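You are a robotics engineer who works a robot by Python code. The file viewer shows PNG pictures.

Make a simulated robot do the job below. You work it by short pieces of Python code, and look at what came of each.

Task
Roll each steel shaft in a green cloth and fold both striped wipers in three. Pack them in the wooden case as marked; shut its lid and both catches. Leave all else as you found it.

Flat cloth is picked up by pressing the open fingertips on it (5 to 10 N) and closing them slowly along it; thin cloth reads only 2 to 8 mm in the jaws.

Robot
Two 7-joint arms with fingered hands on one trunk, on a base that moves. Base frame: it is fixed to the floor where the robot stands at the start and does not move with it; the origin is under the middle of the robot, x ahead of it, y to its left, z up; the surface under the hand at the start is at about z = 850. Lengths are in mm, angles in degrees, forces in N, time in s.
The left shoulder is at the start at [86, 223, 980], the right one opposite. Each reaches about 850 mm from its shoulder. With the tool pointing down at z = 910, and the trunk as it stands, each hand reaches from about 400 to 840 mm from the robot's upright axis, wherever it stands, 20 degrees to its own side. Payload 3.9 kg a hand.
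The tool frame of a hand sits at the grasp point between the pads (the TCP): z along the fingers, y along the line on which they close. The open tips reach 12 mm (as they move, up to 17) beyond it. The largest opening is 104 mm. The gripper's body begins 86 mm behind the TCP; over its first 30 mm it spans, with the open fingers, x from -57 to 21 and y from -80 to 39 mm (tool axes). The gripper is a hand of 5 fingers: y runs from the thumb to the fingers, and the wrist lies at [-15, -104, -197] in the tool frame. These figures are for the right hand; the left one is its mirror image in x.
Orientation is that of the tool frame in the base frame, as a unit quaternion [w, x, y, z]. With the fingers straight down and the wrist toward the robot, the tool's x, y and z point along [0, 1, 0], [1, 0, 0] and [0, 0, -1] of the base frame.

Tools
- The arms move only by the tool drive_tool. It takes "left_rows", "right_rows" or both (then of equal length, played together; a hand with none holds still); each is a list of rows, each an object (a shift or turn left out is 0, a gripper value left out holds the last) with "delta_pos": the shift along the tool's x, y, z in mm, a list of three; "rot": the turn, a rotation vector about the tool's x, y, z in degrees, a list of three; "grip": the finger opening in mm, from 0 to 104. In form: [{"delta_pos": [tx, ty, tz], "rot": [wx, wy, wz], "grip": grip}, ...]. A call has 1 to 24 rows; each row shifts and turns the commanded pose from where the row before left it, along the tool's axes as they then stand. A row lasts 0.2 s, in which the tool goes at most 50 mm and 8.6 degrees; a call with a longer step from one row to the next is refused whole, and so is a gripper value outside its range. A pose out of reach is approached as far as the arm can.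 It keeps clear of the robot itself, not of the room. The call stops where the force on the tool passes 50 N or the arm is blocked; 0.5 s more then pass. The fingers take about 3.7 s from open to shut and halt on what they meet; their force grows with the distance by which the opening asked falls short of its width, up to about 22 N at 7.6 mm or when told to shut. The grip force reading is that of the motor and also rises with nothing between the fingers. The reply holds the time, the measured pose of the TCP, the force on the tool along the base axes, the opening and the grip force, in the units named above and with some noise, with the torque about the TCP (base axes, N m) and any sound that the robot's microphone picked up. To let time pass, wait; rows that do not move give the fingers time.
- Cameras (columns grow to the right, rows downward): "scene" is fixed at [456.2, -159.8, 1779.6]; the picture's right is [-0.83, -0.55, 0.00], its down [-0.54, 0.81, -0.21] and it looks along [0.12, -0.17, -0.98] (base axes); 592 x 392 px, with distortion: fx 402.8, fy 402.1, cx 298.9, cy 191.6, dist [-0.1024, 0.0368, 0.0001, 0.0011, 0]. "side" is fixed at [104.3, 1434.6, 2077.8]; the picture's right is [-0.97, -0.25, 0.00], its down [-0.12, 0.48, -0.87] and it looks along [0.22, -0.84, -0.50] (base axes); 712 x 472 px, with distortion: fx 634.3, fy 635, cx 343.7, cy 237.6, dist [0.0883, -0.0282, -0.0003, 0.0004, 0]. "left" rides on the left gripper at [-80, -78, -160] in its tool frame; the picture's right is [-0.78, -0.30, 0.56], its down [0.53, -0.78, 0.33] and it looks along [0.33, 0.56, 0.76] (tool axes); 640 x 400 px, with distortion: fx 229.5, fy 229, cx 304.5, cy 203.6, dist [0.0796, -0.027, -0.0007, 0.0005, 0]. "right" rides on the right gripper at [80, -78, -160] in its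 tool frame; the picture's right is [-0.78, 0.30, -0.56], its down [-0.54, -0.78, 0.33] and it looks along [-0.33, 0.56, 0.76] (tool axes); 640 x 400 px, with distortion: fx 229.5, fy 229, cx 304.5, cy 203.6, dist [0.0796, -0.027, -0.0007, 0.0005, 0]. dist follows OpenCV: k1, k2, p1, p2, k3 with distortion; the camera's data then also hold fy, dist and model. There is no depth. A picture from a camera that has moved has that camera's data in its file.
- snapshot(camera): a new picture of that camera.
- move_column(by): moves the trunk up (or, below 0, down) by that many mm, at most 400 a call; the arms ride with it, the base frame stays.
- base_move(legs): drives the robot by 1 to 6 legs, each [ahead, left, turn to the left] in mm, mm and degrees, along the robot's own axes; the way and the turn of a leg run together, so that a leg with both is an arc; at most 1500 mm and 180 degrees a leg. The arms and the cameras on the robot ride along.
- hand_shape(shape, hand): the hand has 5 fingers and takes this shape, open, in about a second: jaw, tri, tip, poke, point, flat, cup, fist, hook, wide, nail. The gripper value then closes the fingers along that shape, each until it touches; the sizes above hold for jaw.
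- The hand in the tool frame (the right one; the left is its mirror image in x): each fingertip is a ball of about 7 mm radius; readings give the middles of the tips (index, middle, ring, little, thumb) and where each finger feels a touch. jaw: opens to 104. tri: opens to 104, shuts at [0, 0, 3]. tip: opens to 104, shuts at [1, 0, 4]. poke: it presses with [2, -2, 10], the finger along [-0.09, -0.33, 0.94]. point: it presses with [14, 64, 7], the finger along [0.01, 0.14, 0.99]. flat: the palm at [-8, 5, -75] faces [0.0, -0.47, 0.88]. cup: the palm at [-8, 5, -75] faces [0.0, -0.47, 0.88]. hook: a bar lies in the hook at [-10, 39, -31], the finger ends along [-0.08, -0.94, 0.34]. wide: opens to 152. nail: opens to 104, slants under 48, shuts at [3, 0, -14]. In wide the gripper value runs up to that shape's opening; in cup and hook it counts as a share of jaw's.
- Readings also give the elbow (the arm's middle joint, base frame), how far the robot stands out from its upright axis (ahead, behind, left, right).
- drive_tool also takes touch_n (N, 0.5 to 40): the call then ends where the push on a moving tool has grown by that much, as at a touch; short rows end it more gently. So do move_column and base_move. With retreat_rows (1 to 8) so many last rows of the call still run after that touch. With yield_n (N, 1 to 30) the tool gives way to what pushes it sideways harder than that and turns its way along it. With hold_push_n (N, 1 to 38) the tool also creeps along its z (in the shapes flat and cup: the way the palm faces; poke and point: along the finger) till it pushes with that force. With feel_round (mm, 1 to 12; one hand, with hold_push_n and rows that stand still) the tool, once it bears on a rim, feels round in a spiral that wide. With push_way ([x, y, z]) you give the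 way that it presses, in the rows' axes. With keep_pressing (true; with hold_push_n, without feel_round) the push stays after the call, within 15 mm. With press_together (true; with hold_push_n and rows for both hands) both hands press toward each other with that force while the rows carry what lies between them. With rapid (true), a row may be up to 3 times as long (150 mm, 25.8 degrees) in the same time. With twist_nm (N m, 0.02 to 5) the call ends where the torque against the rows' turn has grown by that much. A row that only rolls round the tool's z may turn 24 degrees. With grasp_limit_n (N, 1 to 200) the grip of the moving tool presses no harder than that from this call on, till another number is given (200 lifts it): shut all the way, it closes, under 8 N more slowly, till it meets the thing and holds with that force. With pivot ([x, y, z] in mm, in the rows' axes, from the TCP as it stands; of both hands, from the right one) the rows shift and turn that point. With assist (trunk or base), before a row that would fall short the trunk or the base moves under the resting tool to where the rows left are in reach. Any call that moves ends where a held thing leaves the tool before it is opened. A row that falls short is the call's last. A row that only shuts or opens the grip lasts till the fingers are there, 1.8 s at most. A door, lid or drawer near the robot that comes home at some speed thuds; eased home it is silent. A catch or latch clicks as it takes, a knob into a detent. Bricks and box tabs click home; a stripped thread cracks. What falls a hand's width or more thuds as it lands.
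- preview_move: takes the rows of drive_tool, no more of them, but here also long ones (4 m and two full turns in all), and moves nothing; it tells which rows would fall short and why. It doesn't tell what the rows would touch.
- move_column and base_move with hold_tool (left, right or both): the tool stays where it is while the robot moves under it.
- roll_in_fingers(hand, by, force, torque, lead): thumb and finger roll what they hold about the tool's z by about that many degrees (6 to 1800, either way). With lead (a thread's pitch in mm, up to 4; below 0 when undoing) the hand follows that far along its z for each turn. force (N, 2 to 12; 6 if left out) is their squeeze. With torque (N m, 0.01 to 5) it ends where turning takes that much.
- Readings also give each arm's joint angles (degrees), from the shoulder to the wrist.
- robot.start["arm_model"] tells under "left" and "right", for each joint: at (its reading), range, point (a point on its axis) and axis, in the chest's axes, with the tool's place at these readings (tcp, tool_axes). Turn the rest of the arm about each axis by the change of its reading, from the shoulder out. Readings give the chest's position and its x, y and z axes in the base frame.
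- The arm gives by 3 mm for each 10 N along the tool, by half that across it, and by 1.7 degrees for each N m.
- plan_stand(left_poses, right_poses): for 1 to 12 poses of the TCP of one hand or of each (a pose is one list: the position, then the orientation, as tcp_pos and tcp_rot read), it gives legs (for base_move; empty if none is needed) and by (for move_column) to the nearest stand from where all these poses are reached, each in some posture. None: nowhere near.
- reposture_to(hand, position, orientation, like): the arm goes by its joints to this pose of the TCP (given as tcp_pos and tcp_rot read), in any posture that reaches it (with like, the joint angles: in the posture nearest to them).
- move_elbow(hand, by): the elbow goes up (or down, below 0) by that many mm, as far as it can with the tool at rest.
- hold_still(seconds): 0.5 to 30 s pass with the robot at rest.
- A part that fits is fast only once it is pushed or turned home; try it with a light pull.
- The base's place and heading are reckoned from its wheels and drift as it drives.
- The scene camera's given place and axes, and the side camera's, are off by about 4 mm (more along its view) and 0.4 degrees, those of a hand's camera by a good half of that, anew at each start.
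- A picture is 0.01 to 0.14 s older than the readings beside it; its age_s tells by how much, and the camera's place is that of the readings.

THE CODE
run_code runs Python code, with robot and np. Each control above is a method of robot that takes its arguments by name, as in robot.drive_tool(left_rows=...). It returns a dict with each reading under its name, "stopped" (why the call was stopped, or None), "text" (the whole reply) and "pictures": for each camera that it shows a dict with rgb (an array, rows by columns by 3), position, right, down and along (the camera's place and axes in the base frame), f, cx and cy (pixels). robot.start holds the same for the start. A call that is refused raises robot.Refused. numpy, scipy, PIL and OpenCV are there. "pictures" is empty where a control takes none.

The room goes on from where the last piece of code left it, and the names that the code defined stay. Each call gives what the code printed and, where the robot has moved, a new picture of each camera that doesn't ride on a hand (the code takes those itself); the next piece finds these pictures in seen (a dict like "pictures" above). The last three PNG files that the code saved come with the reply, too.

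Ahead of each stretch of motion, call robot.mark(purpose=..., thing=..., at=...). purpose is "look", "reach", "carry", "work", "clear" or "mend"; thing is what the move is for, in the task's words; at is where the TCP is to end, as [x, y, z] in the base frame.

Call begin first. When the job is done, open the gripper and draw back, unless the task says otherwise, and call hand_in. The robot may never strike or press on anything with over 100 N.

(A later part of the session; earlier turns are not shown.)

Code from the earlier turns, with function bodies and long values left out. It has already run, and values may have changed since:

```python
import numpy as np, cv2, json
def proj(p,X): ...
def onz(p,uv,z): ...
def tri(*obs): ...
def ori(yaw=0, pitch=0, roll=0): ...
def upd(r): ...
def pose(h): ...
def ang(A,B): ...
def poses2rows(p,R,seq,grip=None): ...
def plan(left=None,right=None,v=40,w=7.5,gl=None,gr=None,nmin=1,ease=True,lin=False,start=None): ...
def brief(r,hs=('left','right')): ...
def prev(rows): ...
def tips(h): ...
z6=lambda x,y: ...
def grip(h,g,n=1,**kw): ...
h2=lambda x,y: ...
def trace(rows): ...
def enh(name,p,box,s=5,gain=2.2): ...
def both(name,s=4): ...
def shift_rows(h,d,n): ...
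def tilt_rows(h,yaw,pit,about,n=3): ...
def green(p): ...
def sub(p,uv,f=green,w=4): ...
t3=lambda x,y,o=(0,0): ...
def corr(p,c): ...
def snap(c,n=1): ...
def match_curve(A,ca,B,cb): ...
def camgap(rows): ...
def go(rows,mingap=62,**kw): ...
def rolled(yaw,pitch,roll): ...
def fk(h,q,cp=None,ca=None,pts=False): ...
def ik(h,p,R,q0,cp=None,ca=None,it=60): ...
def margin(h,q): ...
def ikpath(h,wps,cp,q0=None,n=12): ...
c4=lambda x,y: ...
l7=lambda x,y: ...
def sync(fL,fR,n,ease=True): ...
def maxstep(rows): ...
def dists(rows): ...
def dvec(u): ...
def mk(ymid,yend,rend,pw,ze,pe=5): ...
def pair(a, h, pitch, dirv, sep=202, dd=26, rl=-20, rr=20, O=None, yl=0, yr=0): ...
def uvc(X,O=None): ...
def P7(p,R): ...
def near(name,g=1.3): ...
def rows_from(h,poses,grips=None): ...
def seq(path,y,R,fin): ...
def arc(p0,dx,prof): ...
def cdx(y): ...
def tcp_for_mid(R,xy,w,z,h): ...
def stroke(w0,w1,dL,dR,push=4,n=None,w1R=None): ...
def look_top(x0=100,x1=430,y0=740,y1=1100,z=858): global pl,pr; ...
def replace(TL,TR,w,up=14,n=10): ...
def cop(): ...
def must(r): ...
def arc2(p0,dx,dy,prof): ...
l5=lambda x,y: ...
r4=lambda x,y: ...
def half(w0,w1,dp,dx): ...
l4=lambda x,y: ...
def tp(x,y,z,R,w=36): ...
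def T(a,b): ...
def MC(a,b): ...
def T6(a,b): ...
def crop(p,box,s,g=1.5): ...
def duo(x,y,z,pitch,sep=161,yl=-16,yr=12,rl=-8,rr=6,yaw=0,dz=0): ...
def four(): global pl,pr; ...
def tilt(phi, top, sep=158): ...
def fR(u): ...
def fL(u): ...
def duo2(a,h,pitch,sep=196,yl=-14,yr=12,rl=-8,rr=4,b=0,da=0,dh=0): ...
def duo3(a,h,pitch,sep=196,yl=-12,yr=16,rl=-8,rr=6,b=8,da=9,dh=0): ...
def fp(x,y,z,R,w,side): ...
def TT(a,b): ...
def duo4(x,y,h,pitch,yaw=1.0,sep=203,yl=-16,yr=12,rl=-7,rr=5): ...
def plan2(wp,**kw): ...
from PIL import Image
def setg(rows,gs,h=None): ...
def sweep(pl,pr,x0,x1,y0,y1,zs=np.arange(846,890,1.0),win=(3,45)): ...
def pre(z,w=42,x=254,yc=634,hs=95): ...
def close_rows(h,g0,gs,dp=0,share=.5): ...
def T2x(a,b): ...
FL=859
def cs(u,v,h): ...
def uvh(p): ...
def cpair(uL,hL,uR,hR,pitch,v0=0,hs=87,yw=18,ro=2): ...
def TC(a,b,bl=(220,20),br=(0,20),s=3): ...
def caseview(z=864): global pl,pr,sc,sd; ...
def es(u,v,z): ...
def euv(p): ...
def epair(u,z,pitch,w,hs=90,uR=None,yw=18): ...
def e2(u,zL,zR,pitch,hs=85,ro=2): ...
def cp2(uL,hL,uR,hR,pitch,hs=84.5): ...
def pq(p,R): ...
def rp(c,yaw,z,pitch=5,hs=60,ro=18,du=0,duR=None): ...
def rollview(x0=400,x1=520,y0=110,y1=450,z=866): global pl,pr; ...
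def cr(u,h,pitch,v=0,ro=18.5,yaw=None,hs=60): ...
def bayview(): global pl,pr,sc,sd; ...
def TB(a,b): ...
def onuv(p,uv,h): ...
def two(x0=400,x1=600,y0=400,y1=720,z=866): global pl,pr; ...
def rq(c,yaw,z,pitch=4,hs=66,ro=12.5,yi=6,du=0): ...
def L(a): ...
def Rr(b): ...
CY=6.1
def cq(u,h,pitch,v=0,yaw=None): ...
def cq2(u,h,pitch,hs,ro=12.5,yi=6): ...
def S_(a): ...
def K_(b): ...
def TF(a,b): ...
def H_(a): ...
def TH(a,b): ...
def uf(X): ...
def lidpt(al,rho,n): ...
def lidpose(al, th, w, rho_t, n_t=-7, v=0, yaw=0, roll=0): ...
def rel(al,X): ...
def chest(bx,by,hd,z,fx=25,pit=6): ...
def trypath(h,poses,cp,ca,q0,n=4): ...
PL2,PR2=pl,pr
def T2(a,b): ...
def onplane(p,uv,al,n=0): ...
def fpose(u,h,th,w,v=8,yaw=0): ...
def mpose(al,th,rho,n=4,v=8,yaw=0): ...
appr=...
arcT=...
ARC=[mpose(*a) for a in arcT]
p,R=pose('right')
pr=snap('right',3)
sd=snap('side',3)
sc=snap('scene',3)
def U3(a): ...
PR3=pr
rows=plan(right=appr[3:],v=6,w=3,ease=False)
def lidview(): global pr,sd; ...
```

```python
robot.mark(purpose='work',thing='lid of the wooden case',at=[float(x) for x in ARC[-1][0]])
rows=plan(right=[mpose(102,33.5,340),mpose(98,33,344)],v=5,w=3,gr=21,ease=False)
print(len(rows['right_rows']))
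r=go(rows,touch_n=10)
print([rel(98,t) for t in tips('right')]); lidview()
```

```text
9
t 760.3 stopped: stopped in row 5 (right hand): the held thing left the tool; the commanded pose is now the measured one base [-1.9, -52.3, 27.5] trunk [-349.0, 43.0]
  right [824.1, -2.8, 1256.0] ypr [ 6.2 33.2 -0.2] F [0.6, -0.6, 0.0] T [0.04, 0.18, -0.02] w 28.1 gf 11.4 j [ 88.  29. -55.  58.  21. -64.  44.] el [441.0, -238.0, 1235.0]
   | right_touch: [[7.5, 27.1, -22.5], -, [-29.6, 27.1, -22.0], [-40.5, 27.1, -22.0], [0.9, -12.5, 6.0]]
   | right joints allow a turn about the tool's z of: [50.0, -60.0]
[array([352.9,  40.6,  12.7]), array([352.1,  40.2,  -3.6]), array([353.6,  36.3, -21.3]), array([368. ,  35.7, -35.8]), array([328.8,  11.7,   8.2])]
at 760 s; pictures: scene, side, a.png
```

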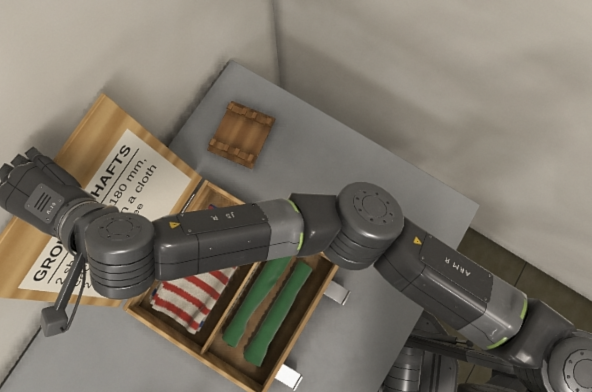

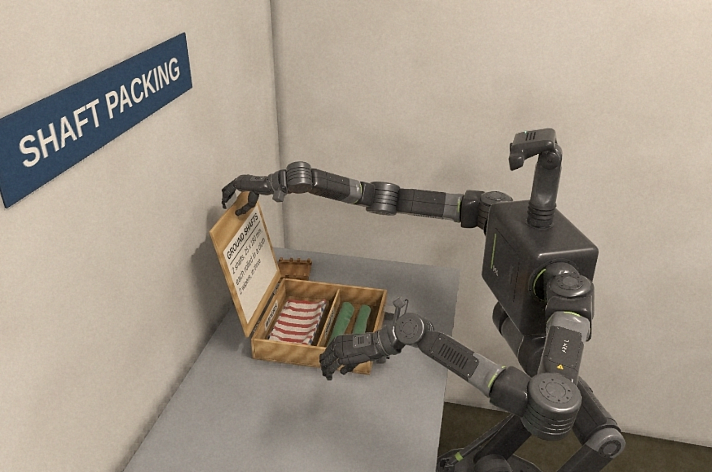

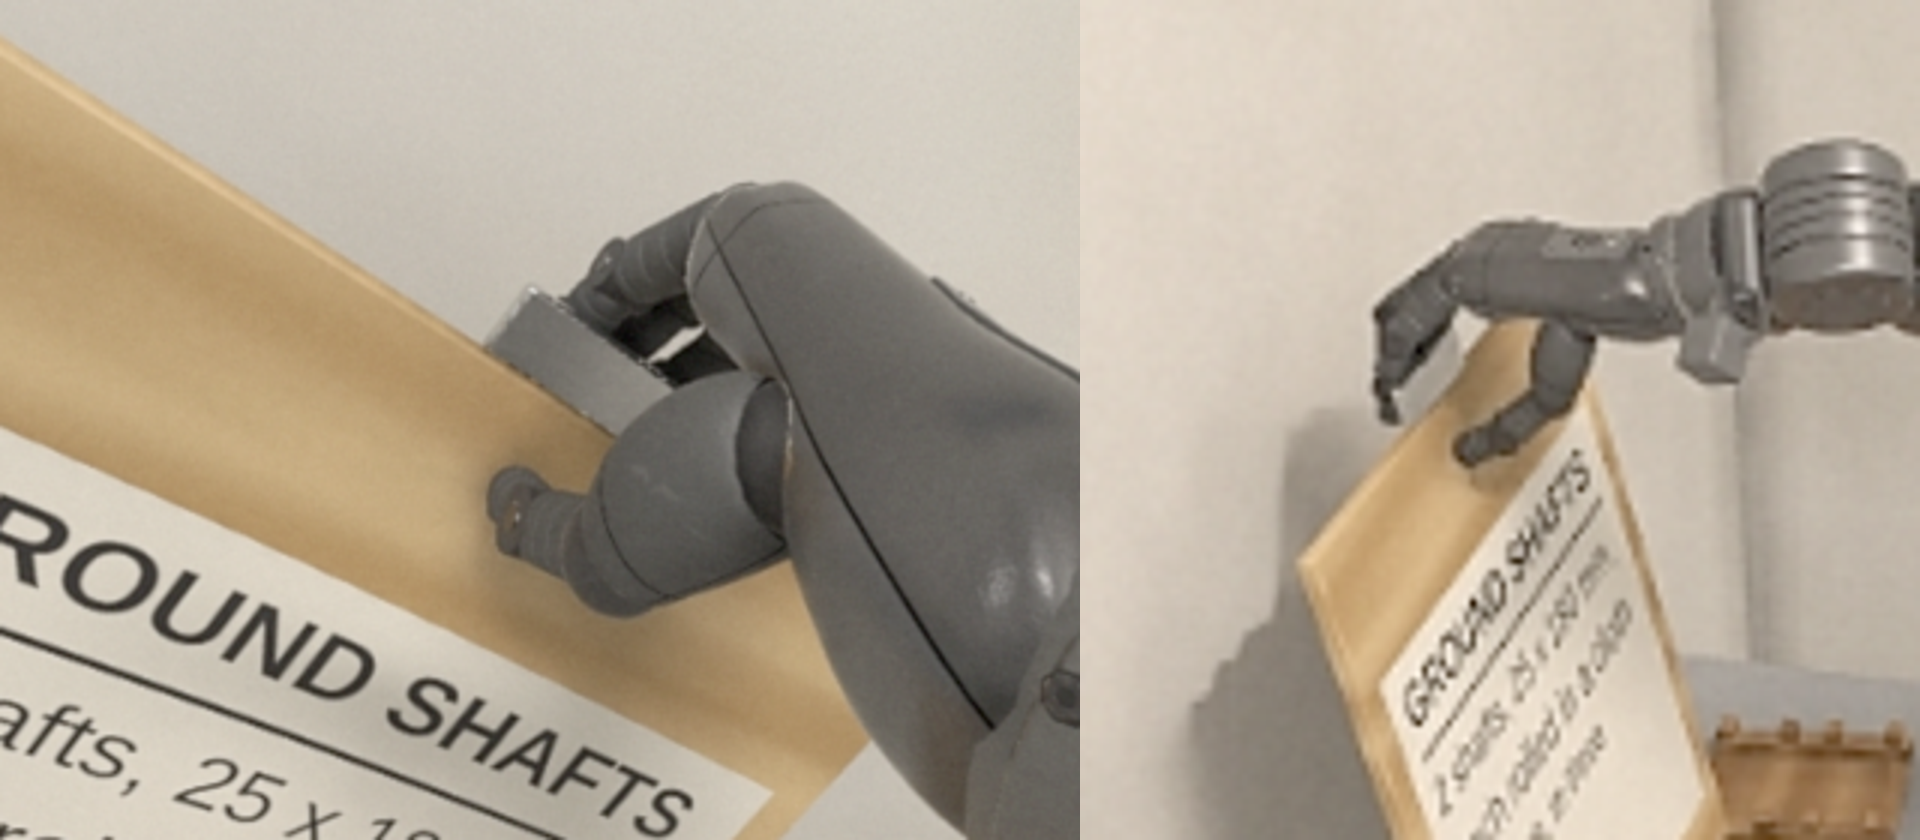

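```python
W=32
def tpose(al,th,rt,nt=-7): return lidpose(al,th,W,rt,nt,v=8)
wp=[tpose(96,33,334,-10),tpose(90,33,340,-11),tpose(82,33.5,346,-11),tpose(75,35,350,-9),tpose(67,36.5,354),tpose(60,38,356)]
rows=plan(right=wp,v=19,w=3,gr=W)
print(len(rows['right_rows']))
r=go(rows)
print([rel(60,t) for t in tips('right')]); lidview()
```

```text
15
t 763.8 stopped: None base [-2.0, -52.3, 27.6] trunk [-349.0, 43.0]
  right [586.4, -26.3, 1242.0] ypr [ 6.1 37.6  0.1] F [-0.4, -0.2, -1.1] T [0.04, -0.01, 0.04] w 32.9 gf 0.0 j [  78.   45.  -54.  122.   17. -104.   65.] el [428.0, -328.0, 1193.0]
   | right_touch: [-, -, -, -, [-0.3, -16.5, 3.8]]
   | right joints allow a turn about the tool's z of: [20.0, -240.0]
[array([360.9,  37.7,  15.3]), array([361. ,  38.2,  -1.7]), array([363.1,  38.6, -19.1]), array([378.9,  38.7, -33.8]), array([355.4,  -9.4,   9.6])]
at 764 s; pictures: scene, side, a.png
```

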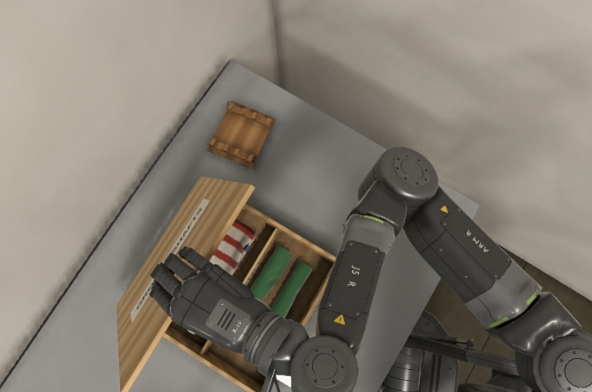

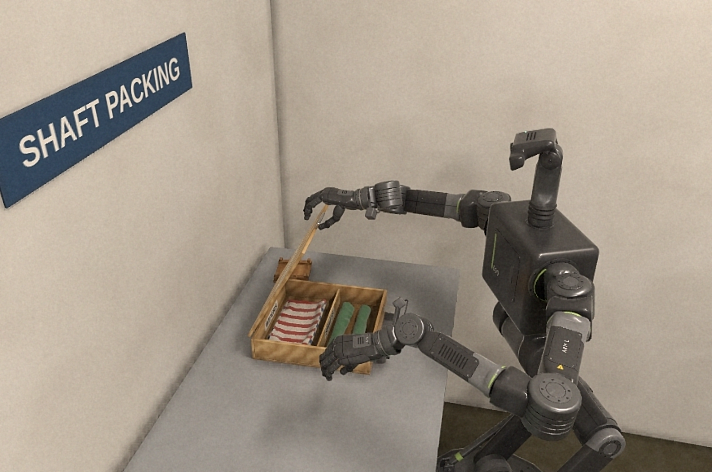

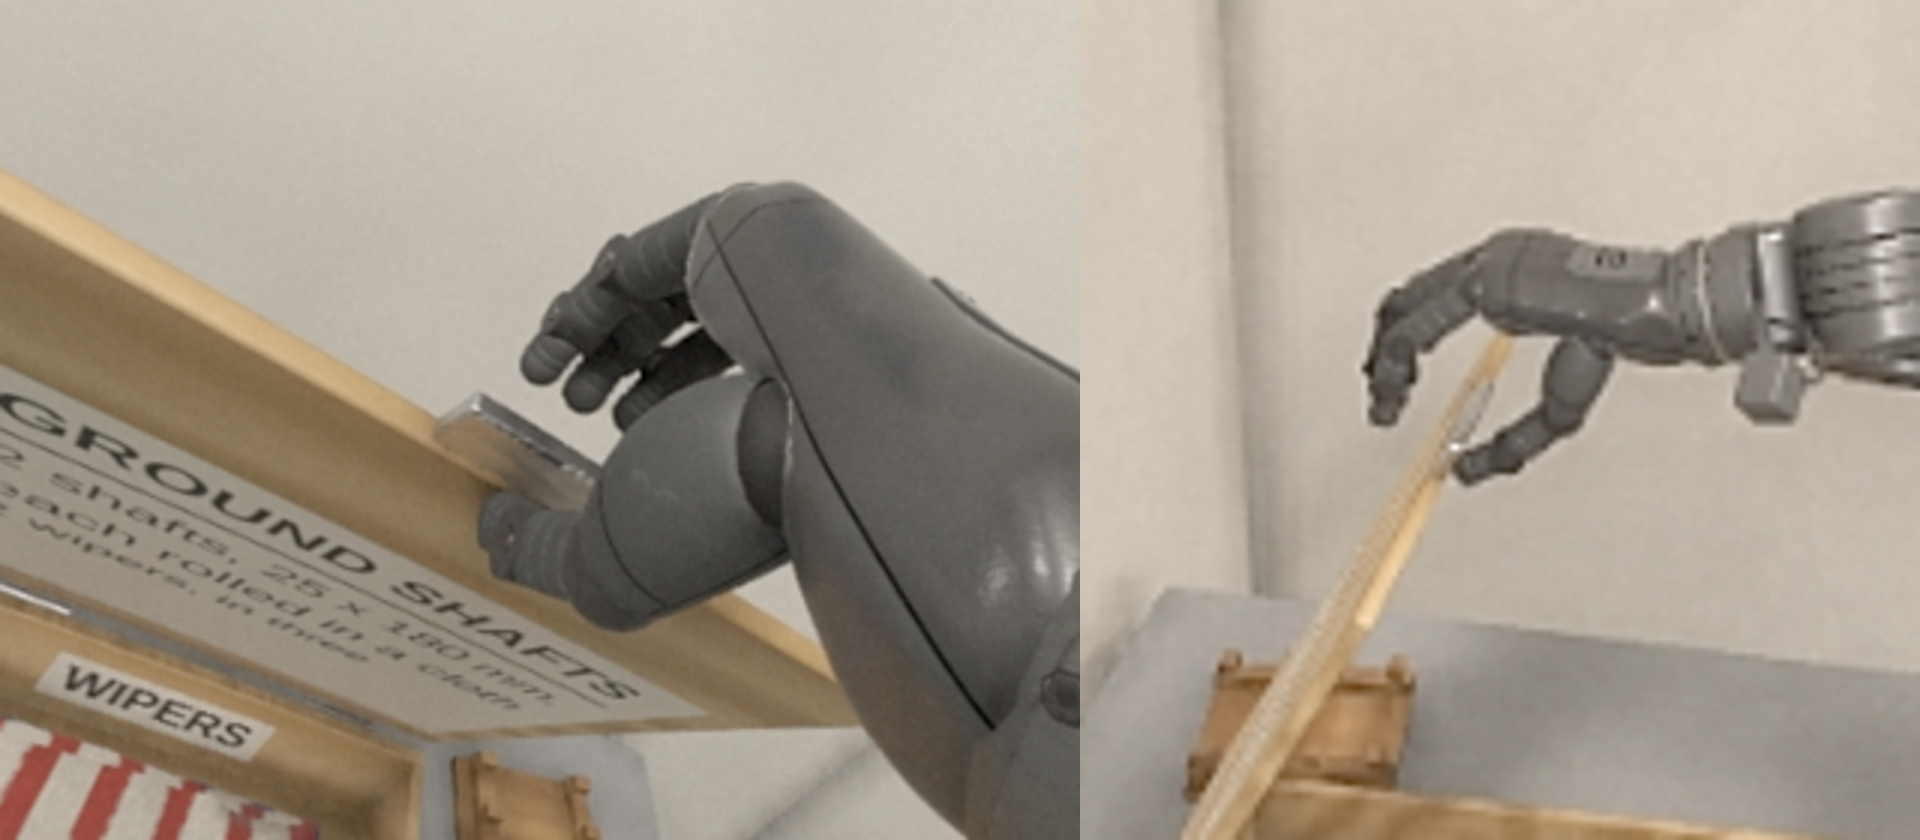

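```python
r=upd(robot.base_move(legs=[[-108,16,-19.6]],hold_tool='right')); brief(r)
print([rel(60,t) for t in tips('right')]); lidview()
pl=snap('left',3); Image.fromarray(crop(pl,(0,0,640,400),2,1.0)).save('b.png'); Image.fromarray(crop(pr,(0,0,640,400),2,1.0)).save('c.png')
```

```text
t 767.2 stopped: None base [-107.8, -71.9, 7.5] trunk [-349.0, 42.0]
  left [412.1, 198.6, 1094.3] ypr [ -0.   21.3 -10.4] F [0.5, -0.4, -0.4] T [0.03, 0.01, 0.05] w 18.6 gf 0.1 j [  79.   60.  -76.  113. -134.   50. -120.] el [16.0, 445.0, 1205.0]
  right [589.8, -32.5, 1242.5] ypr [ 5.6 38.  -0. ] F [-1.8, -0.1, -0.3] T [0.0, 0.01, -0.02] w 32.0 gf 0.1 j [ 84.  15. -61.  79.  14. -72.  57.] el [262.0, -315.0, 1210.0]
   | right_touch: [-, -, -, -, [0.4, -18.3, 4.0]]
[array([360.2,  40.4,   8.6]), array([360.4,  40.8,  -8.4]), array([362.5,  41.1, -25.8]), array([378.5,  40.9, -40.4]), array([354.3,  -6.8,   3.2])]
at 767 s; pictures: scene, side, a.png, b.png, c.png
```

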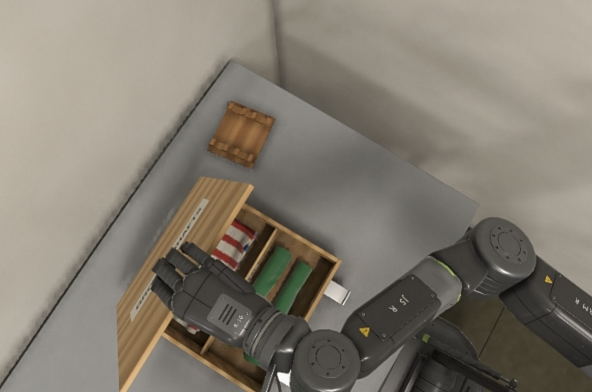

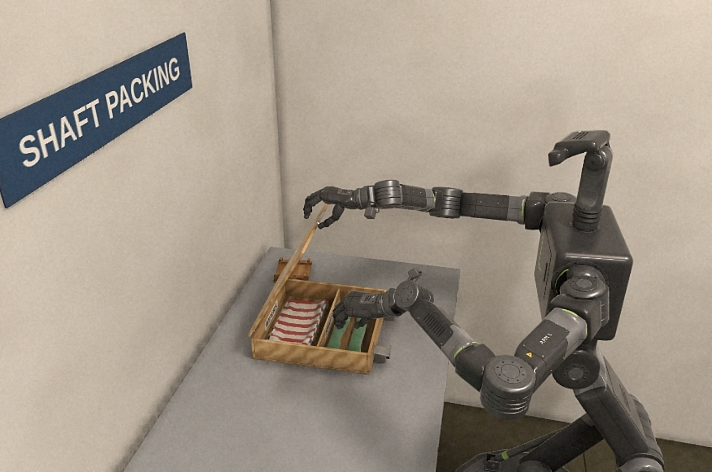

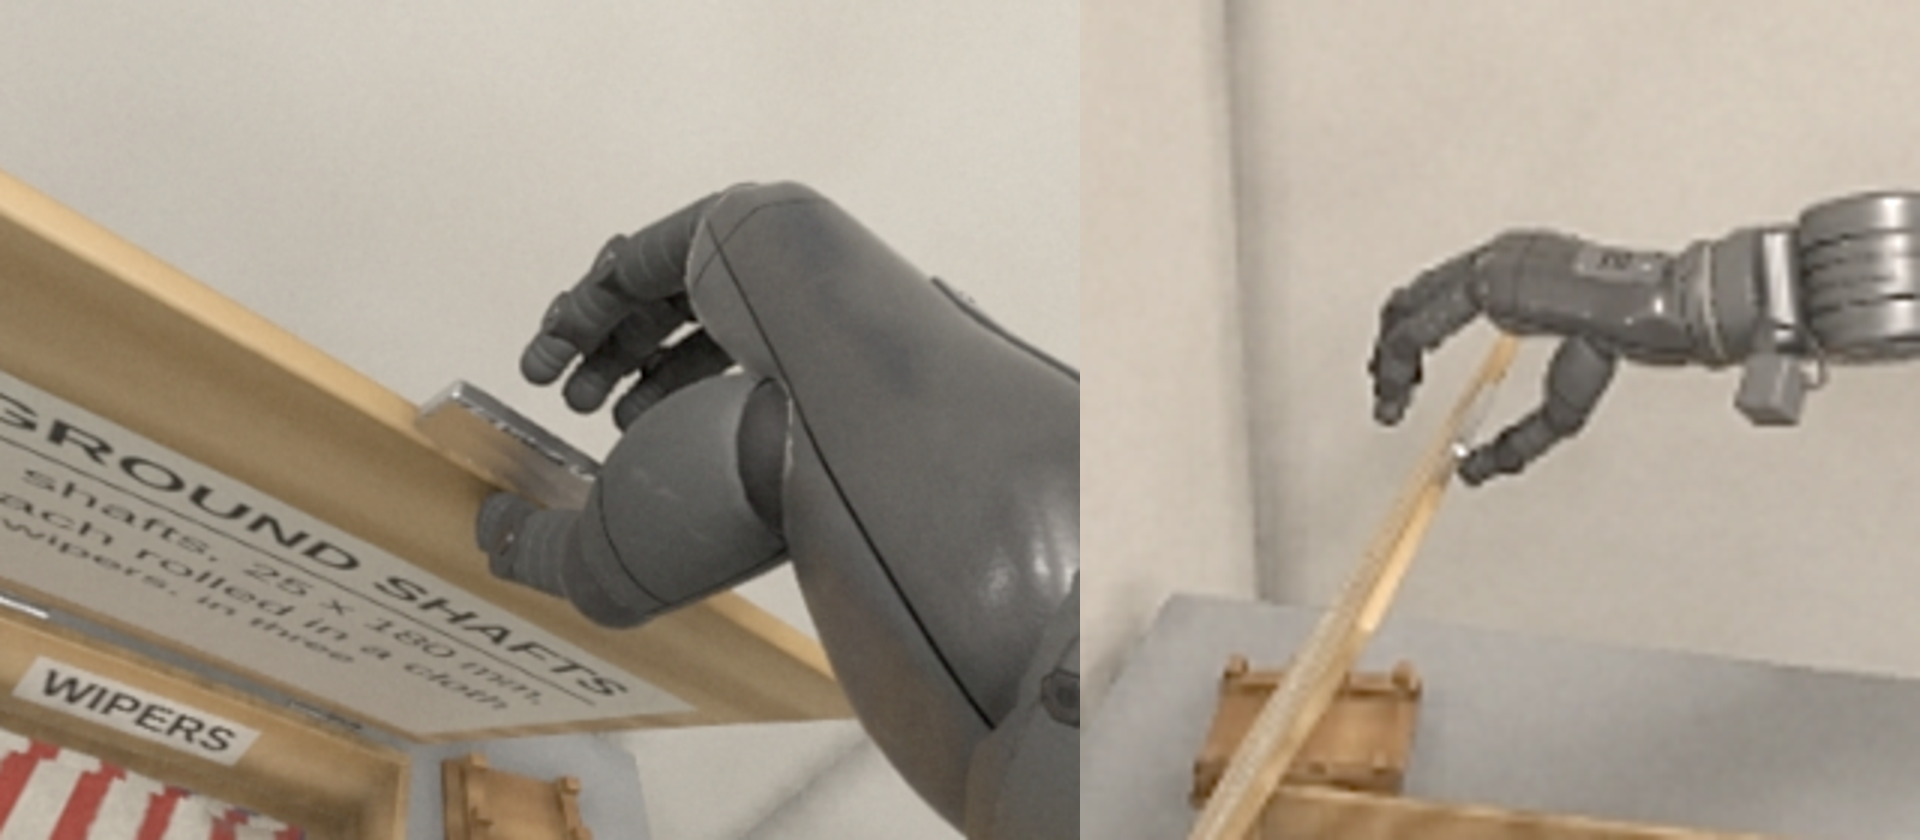

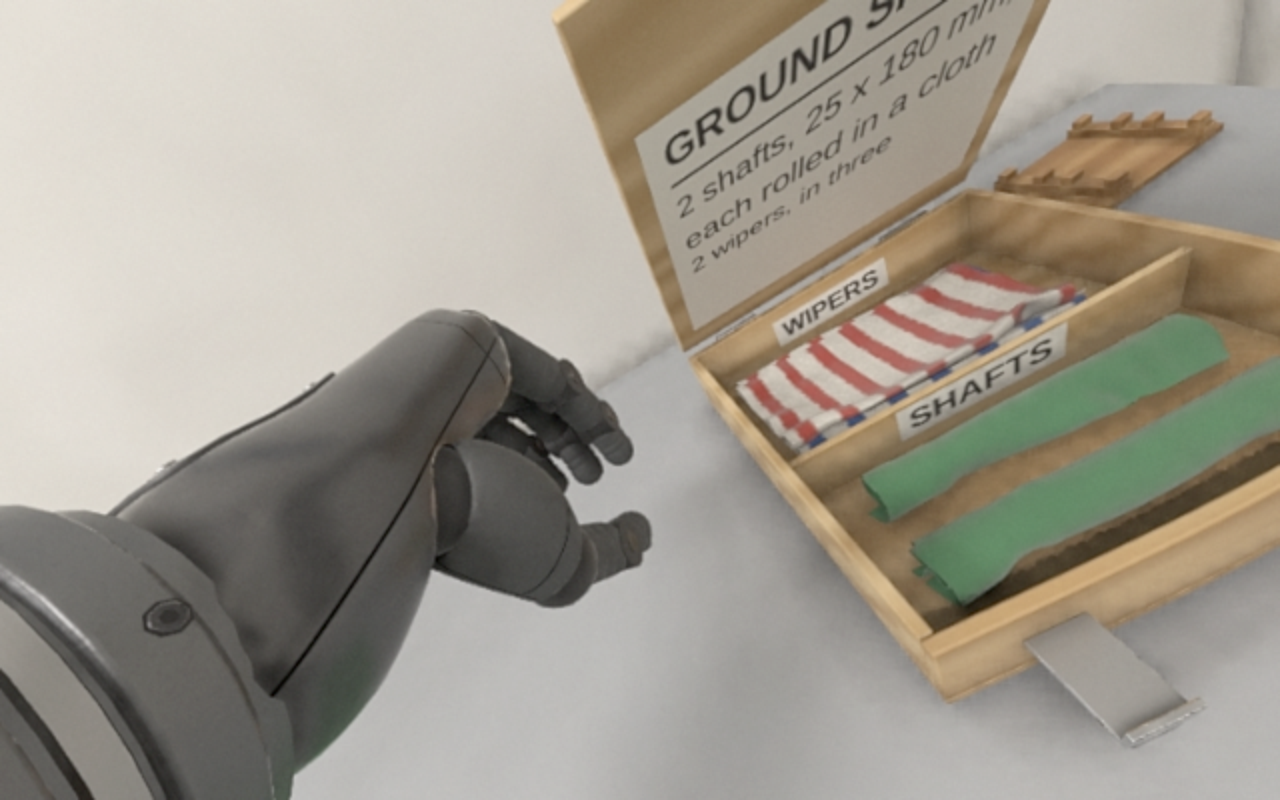

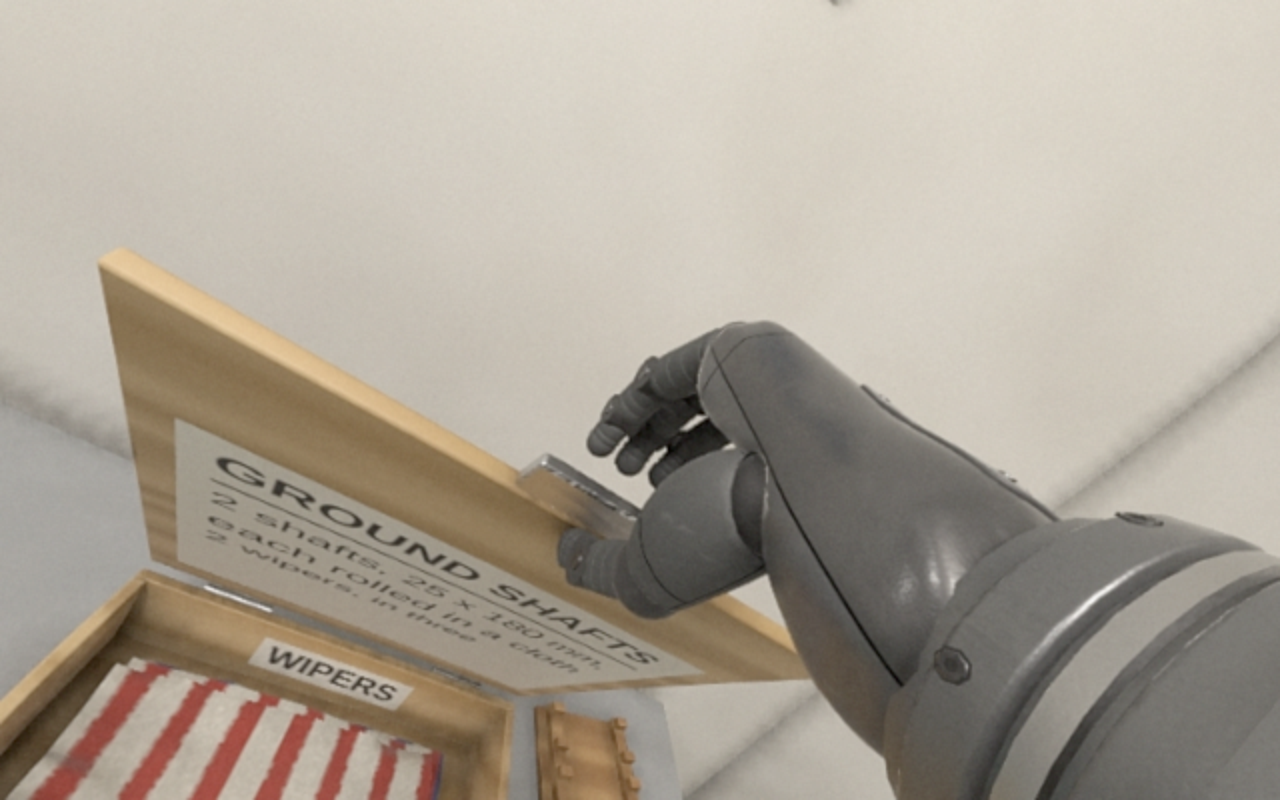

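```python
PL4,PR4=pl,pr
def T4(a,b): X,e=tri((PL4,H_(a)),(PR4,H_(b))); return uvh(X),e
print('BL',T4((690,359),(143,570)),'BR',T4((969,190),(513,703)),'lid TL inner',T4((556,22),(99,265)))
print('WIP',T4((773,322),(267,638)),T4((883,259),(413,688)))
for nm,a in(('FL outer',(932,654)),('FL inner',(936,632)),('BL',(690,359)),('BR',(969,190)),('front outer R',(1278,486)),('front inner R',(1278,462))): print(nm,uvh(onz(PL4,H_(a),921)))
print('FL bottom',uvh(onz(PL4,H_((949,702)),851.5)))
for h in(26,30,34):
    print(h,[uvh(onz(PL4,H_(a),FL+h))[:2] for a in((1027,641),(1087,612),(1133,747),(1204,709))])
for h in(42,46): print(h,[uvh(onz(PL4,H_(a),FL+h))[:2] for a in((1123,736),(1199,699))])
Image.fromarray(crop(PL4,(480,280,620,390),8,1.0)).save('a.png')
```

```text
BL (array([188.3, 164.2,  61.3]), array([0.4, 0.4])) BR (array([ 190.3, -166.5,   57.4]), array([1.5, 1.5])) lid TL inner (array([ 19.8, 166.6, 372.9]), array([1.8, 1.8]))
WIP (array([177.4,  65.5,  51.5]), array([0.7, 0.7])) (array([182.3, -65.7,  43.8]), array([0., 0.]))
FL outer [-160.1  168.7   62. ]
FL inner [-152.5  159.7   62. ]
BL [186.7 164.1  62. ]
BR [ 182.2 -161.6   62. ]
front outer R [-161.7   -5.    62. ]
front inner R [-153.1  -16.7   62. ]
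FL bottom [-161.1  168.1   -7.5]
26 [array([-161.1,  119.7]), array([-160.9,   86.4]), array([-211.9,  120.6]), array([-211.2,   86. ])]
30 [array([-162.2,  120.8]), array([-162.1,   88. ]), array([-212.5,  121.7]), array([-211.8,   87.5])]
34 [array([-163.4,  122. ]), array([-163.3,   89.5]), array([-213.1,  122.9]), array([-212.4,   89.1])]
42 [array([-209.9,  124.8]), array([-210.1,   90.3])]
46 [array([-210.5,  126. ]), array([-210.7,   91.8])]
at 767 s; pictures: a.png
```

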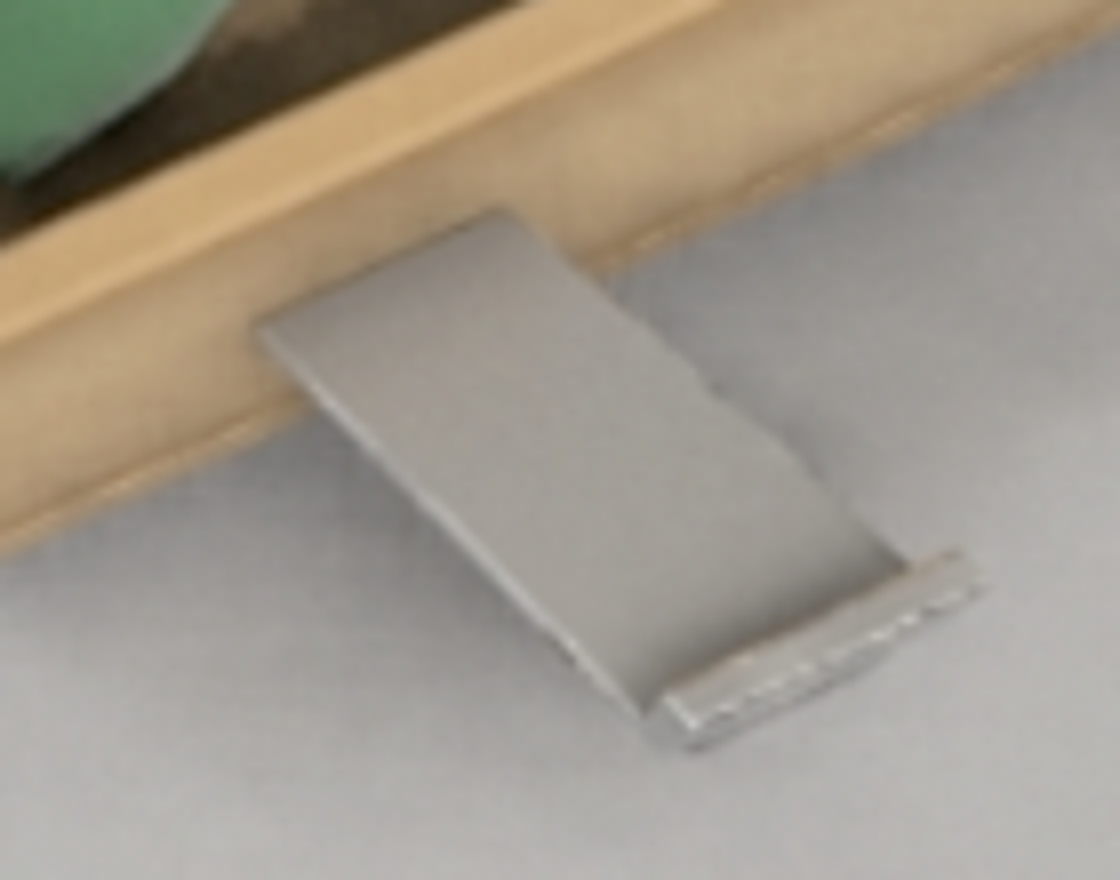

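```python
def tpose(al,th,rt,nt=-7,v=4): return lidpose(al,th,W,rt,nt,v=v)
wp=[tpose(52,40,360),tpose(44,42,364),tpose(36,44,367),tpose(28,46,369),tpose(20,48,370),tpose(12,50,370),tpose(3.5,51,370)]
rows=plan(right=wp,v=24,w=3)
print(len(rows['right_rows']),min(camgap(rows)))
r=go(rows)
print([rel(0,t) for t in tips('right')]); lidview()
pl=snap('left',3); Image.fromarray(crop(pl,(340,100,640,400),3,1.0)).save('b.png')
```

```text
17 132
t 771.1 stopped: None base [-107.7, -71.8, 7.5] trunk [-349.0, 42.0]
  right [398.5, -51.2, 955.7] ypr [ 6.5 50.9 -0.3] F [-1.1, 0.1, -2.6] T [0.01, -0.09, -0.05] w 32.0 gf 0.0 j [ 47.  27. -88. 110. -40. -84.  93.] el [171.0, -392.0, 1031.0]
   | right_touch: [-, -, -, -, [0.6, -21.8, -8.8]]
   | right joints allow a turn about the tool's z of: [100.0, -120.0]
[array([340.2,  49.5,  10.6]), array([339.9,  50. ,  -6.4]), array([341. ,  51.9, -23.8]), array([351.7,  63.5, -38.5]), array([370.8,  13.1,   4.7])]
at 771 s; pictures: scene, side, a.png, b.png
```

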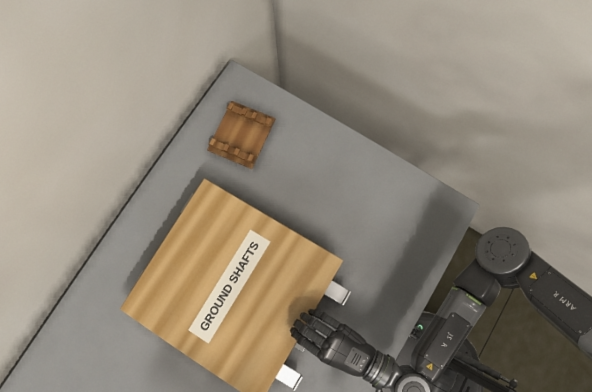

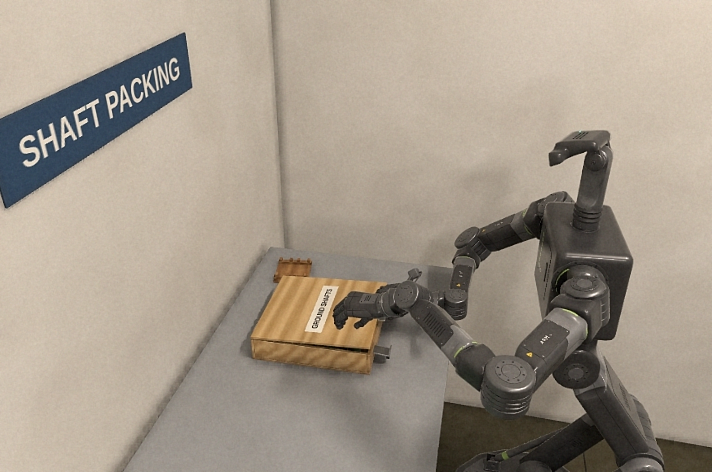

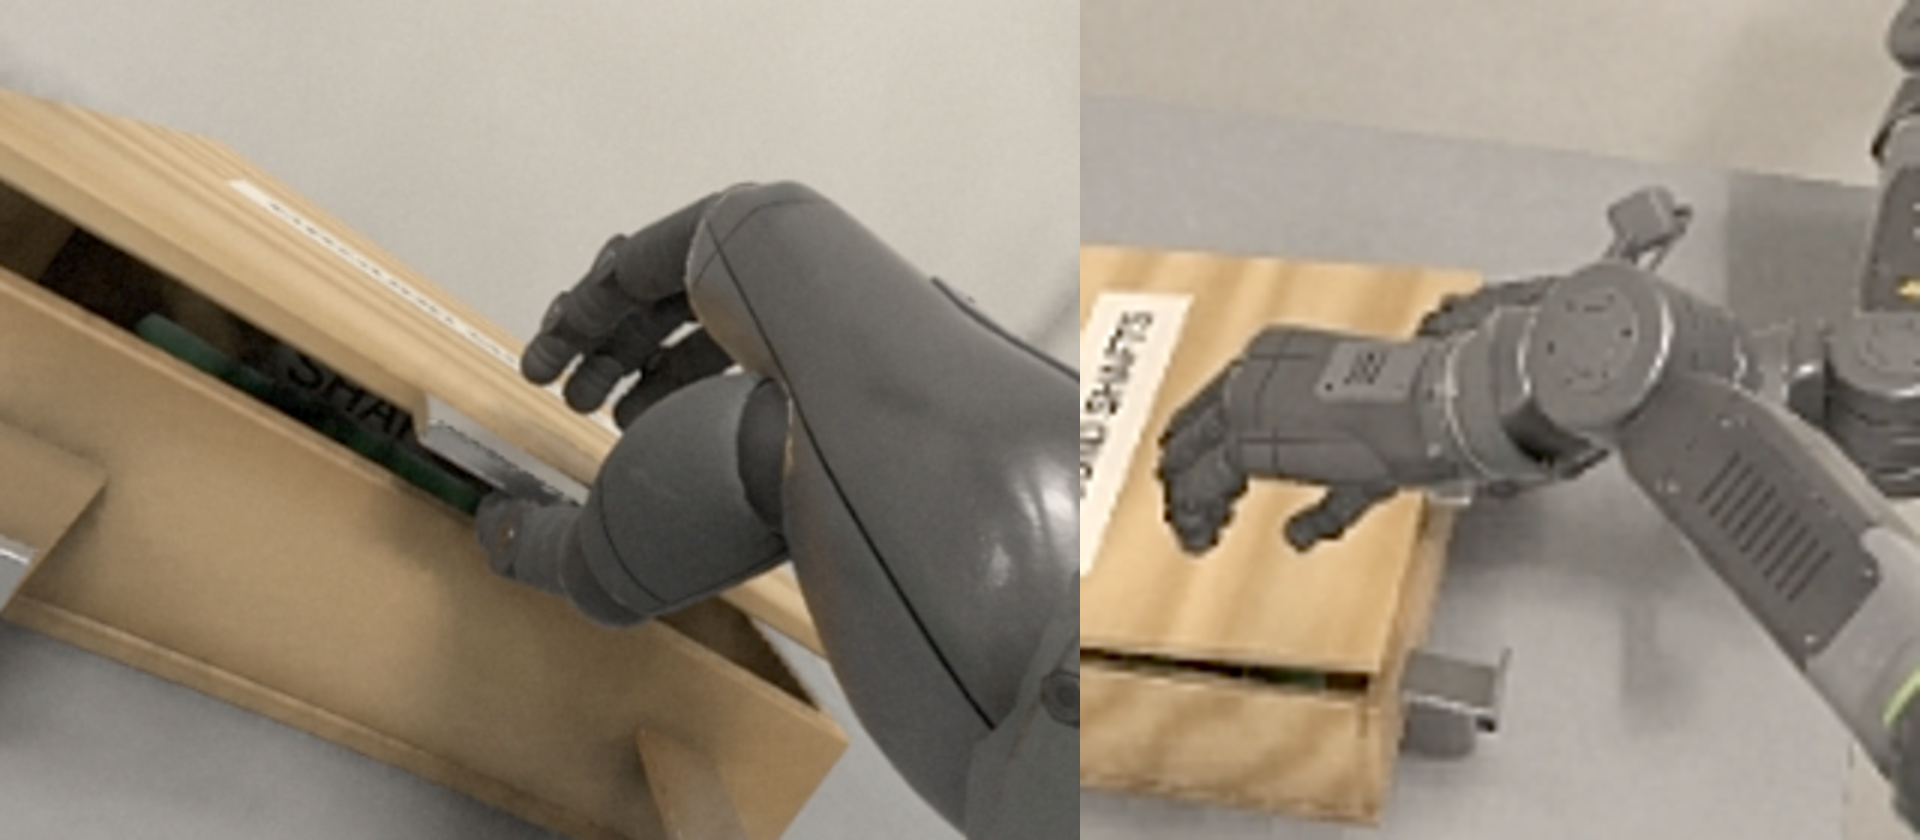

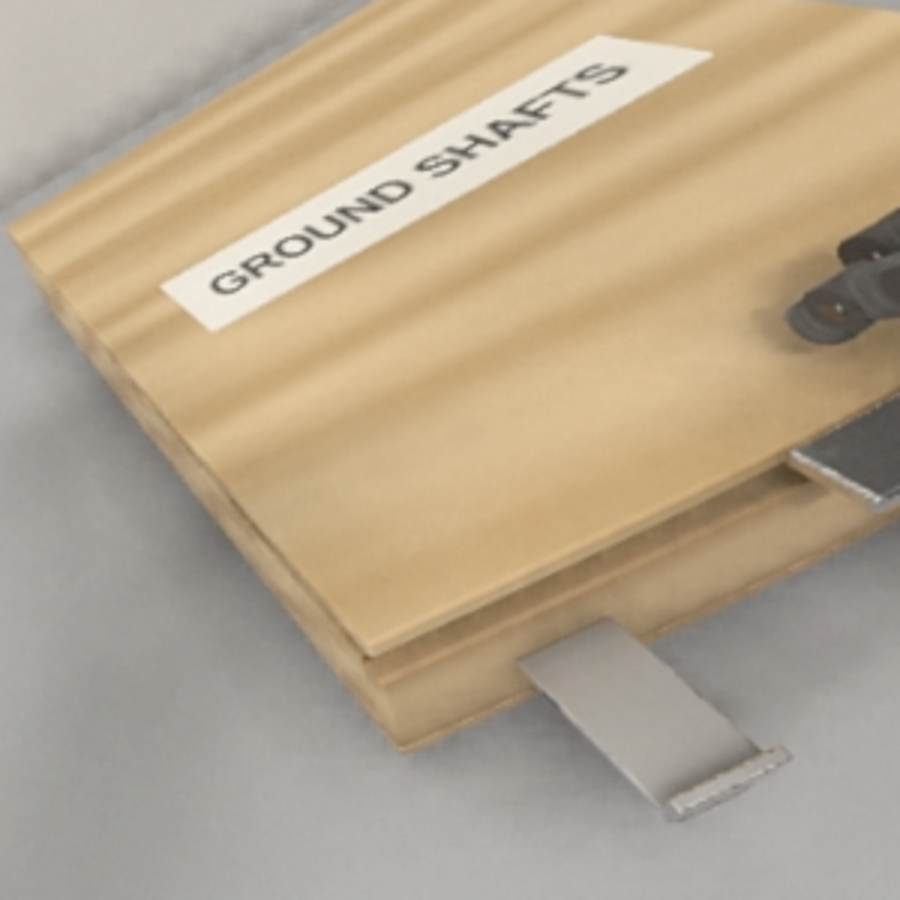

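```python
rows=plan(right=[tpose(0,51,370.5,-13)],v=3.5,w=3,ease=False)
r=go(rows,touch_n=8)
print([rel(0,t) for t in tips('right')]); lidview()
pl=snap('left',3); Image.fromarray(crop(pl,(340,100,640,400),3,1.0)).save('b.png'); Image.fromarray(crop(pr,(0,100,500,400),3,1.0)).save('c.png')
```

```text
t 773.2 stopped: None base [-107.7, -71.8, 7.5] trunk [-349.0, 42.0]
  right [397.6, -51.1, 928.8] ypr [ 6.4 51.2 -0.2] F [0.1, 0.3, -0.3] T [0.01, -0.04, -0.03] w 30.4 gf 0.2 j [ 45.  26. -88. 106. -44. -83.  96.] el [163.0, -390.0, 1020.0]
   | right joints allow a turn about the tool's z of: [110.0, -130.0]
[array([341.2,  22.7,  10.8]), array([340.9,  23.2,  -6.2]), array([342. ,  25. , -23.6]), array([352.8,  36.6, -38.3]), array([370.5, -12.8,   4.3])]
at 773 s; pictures: scene, side, a.png, b.png, c.png
```

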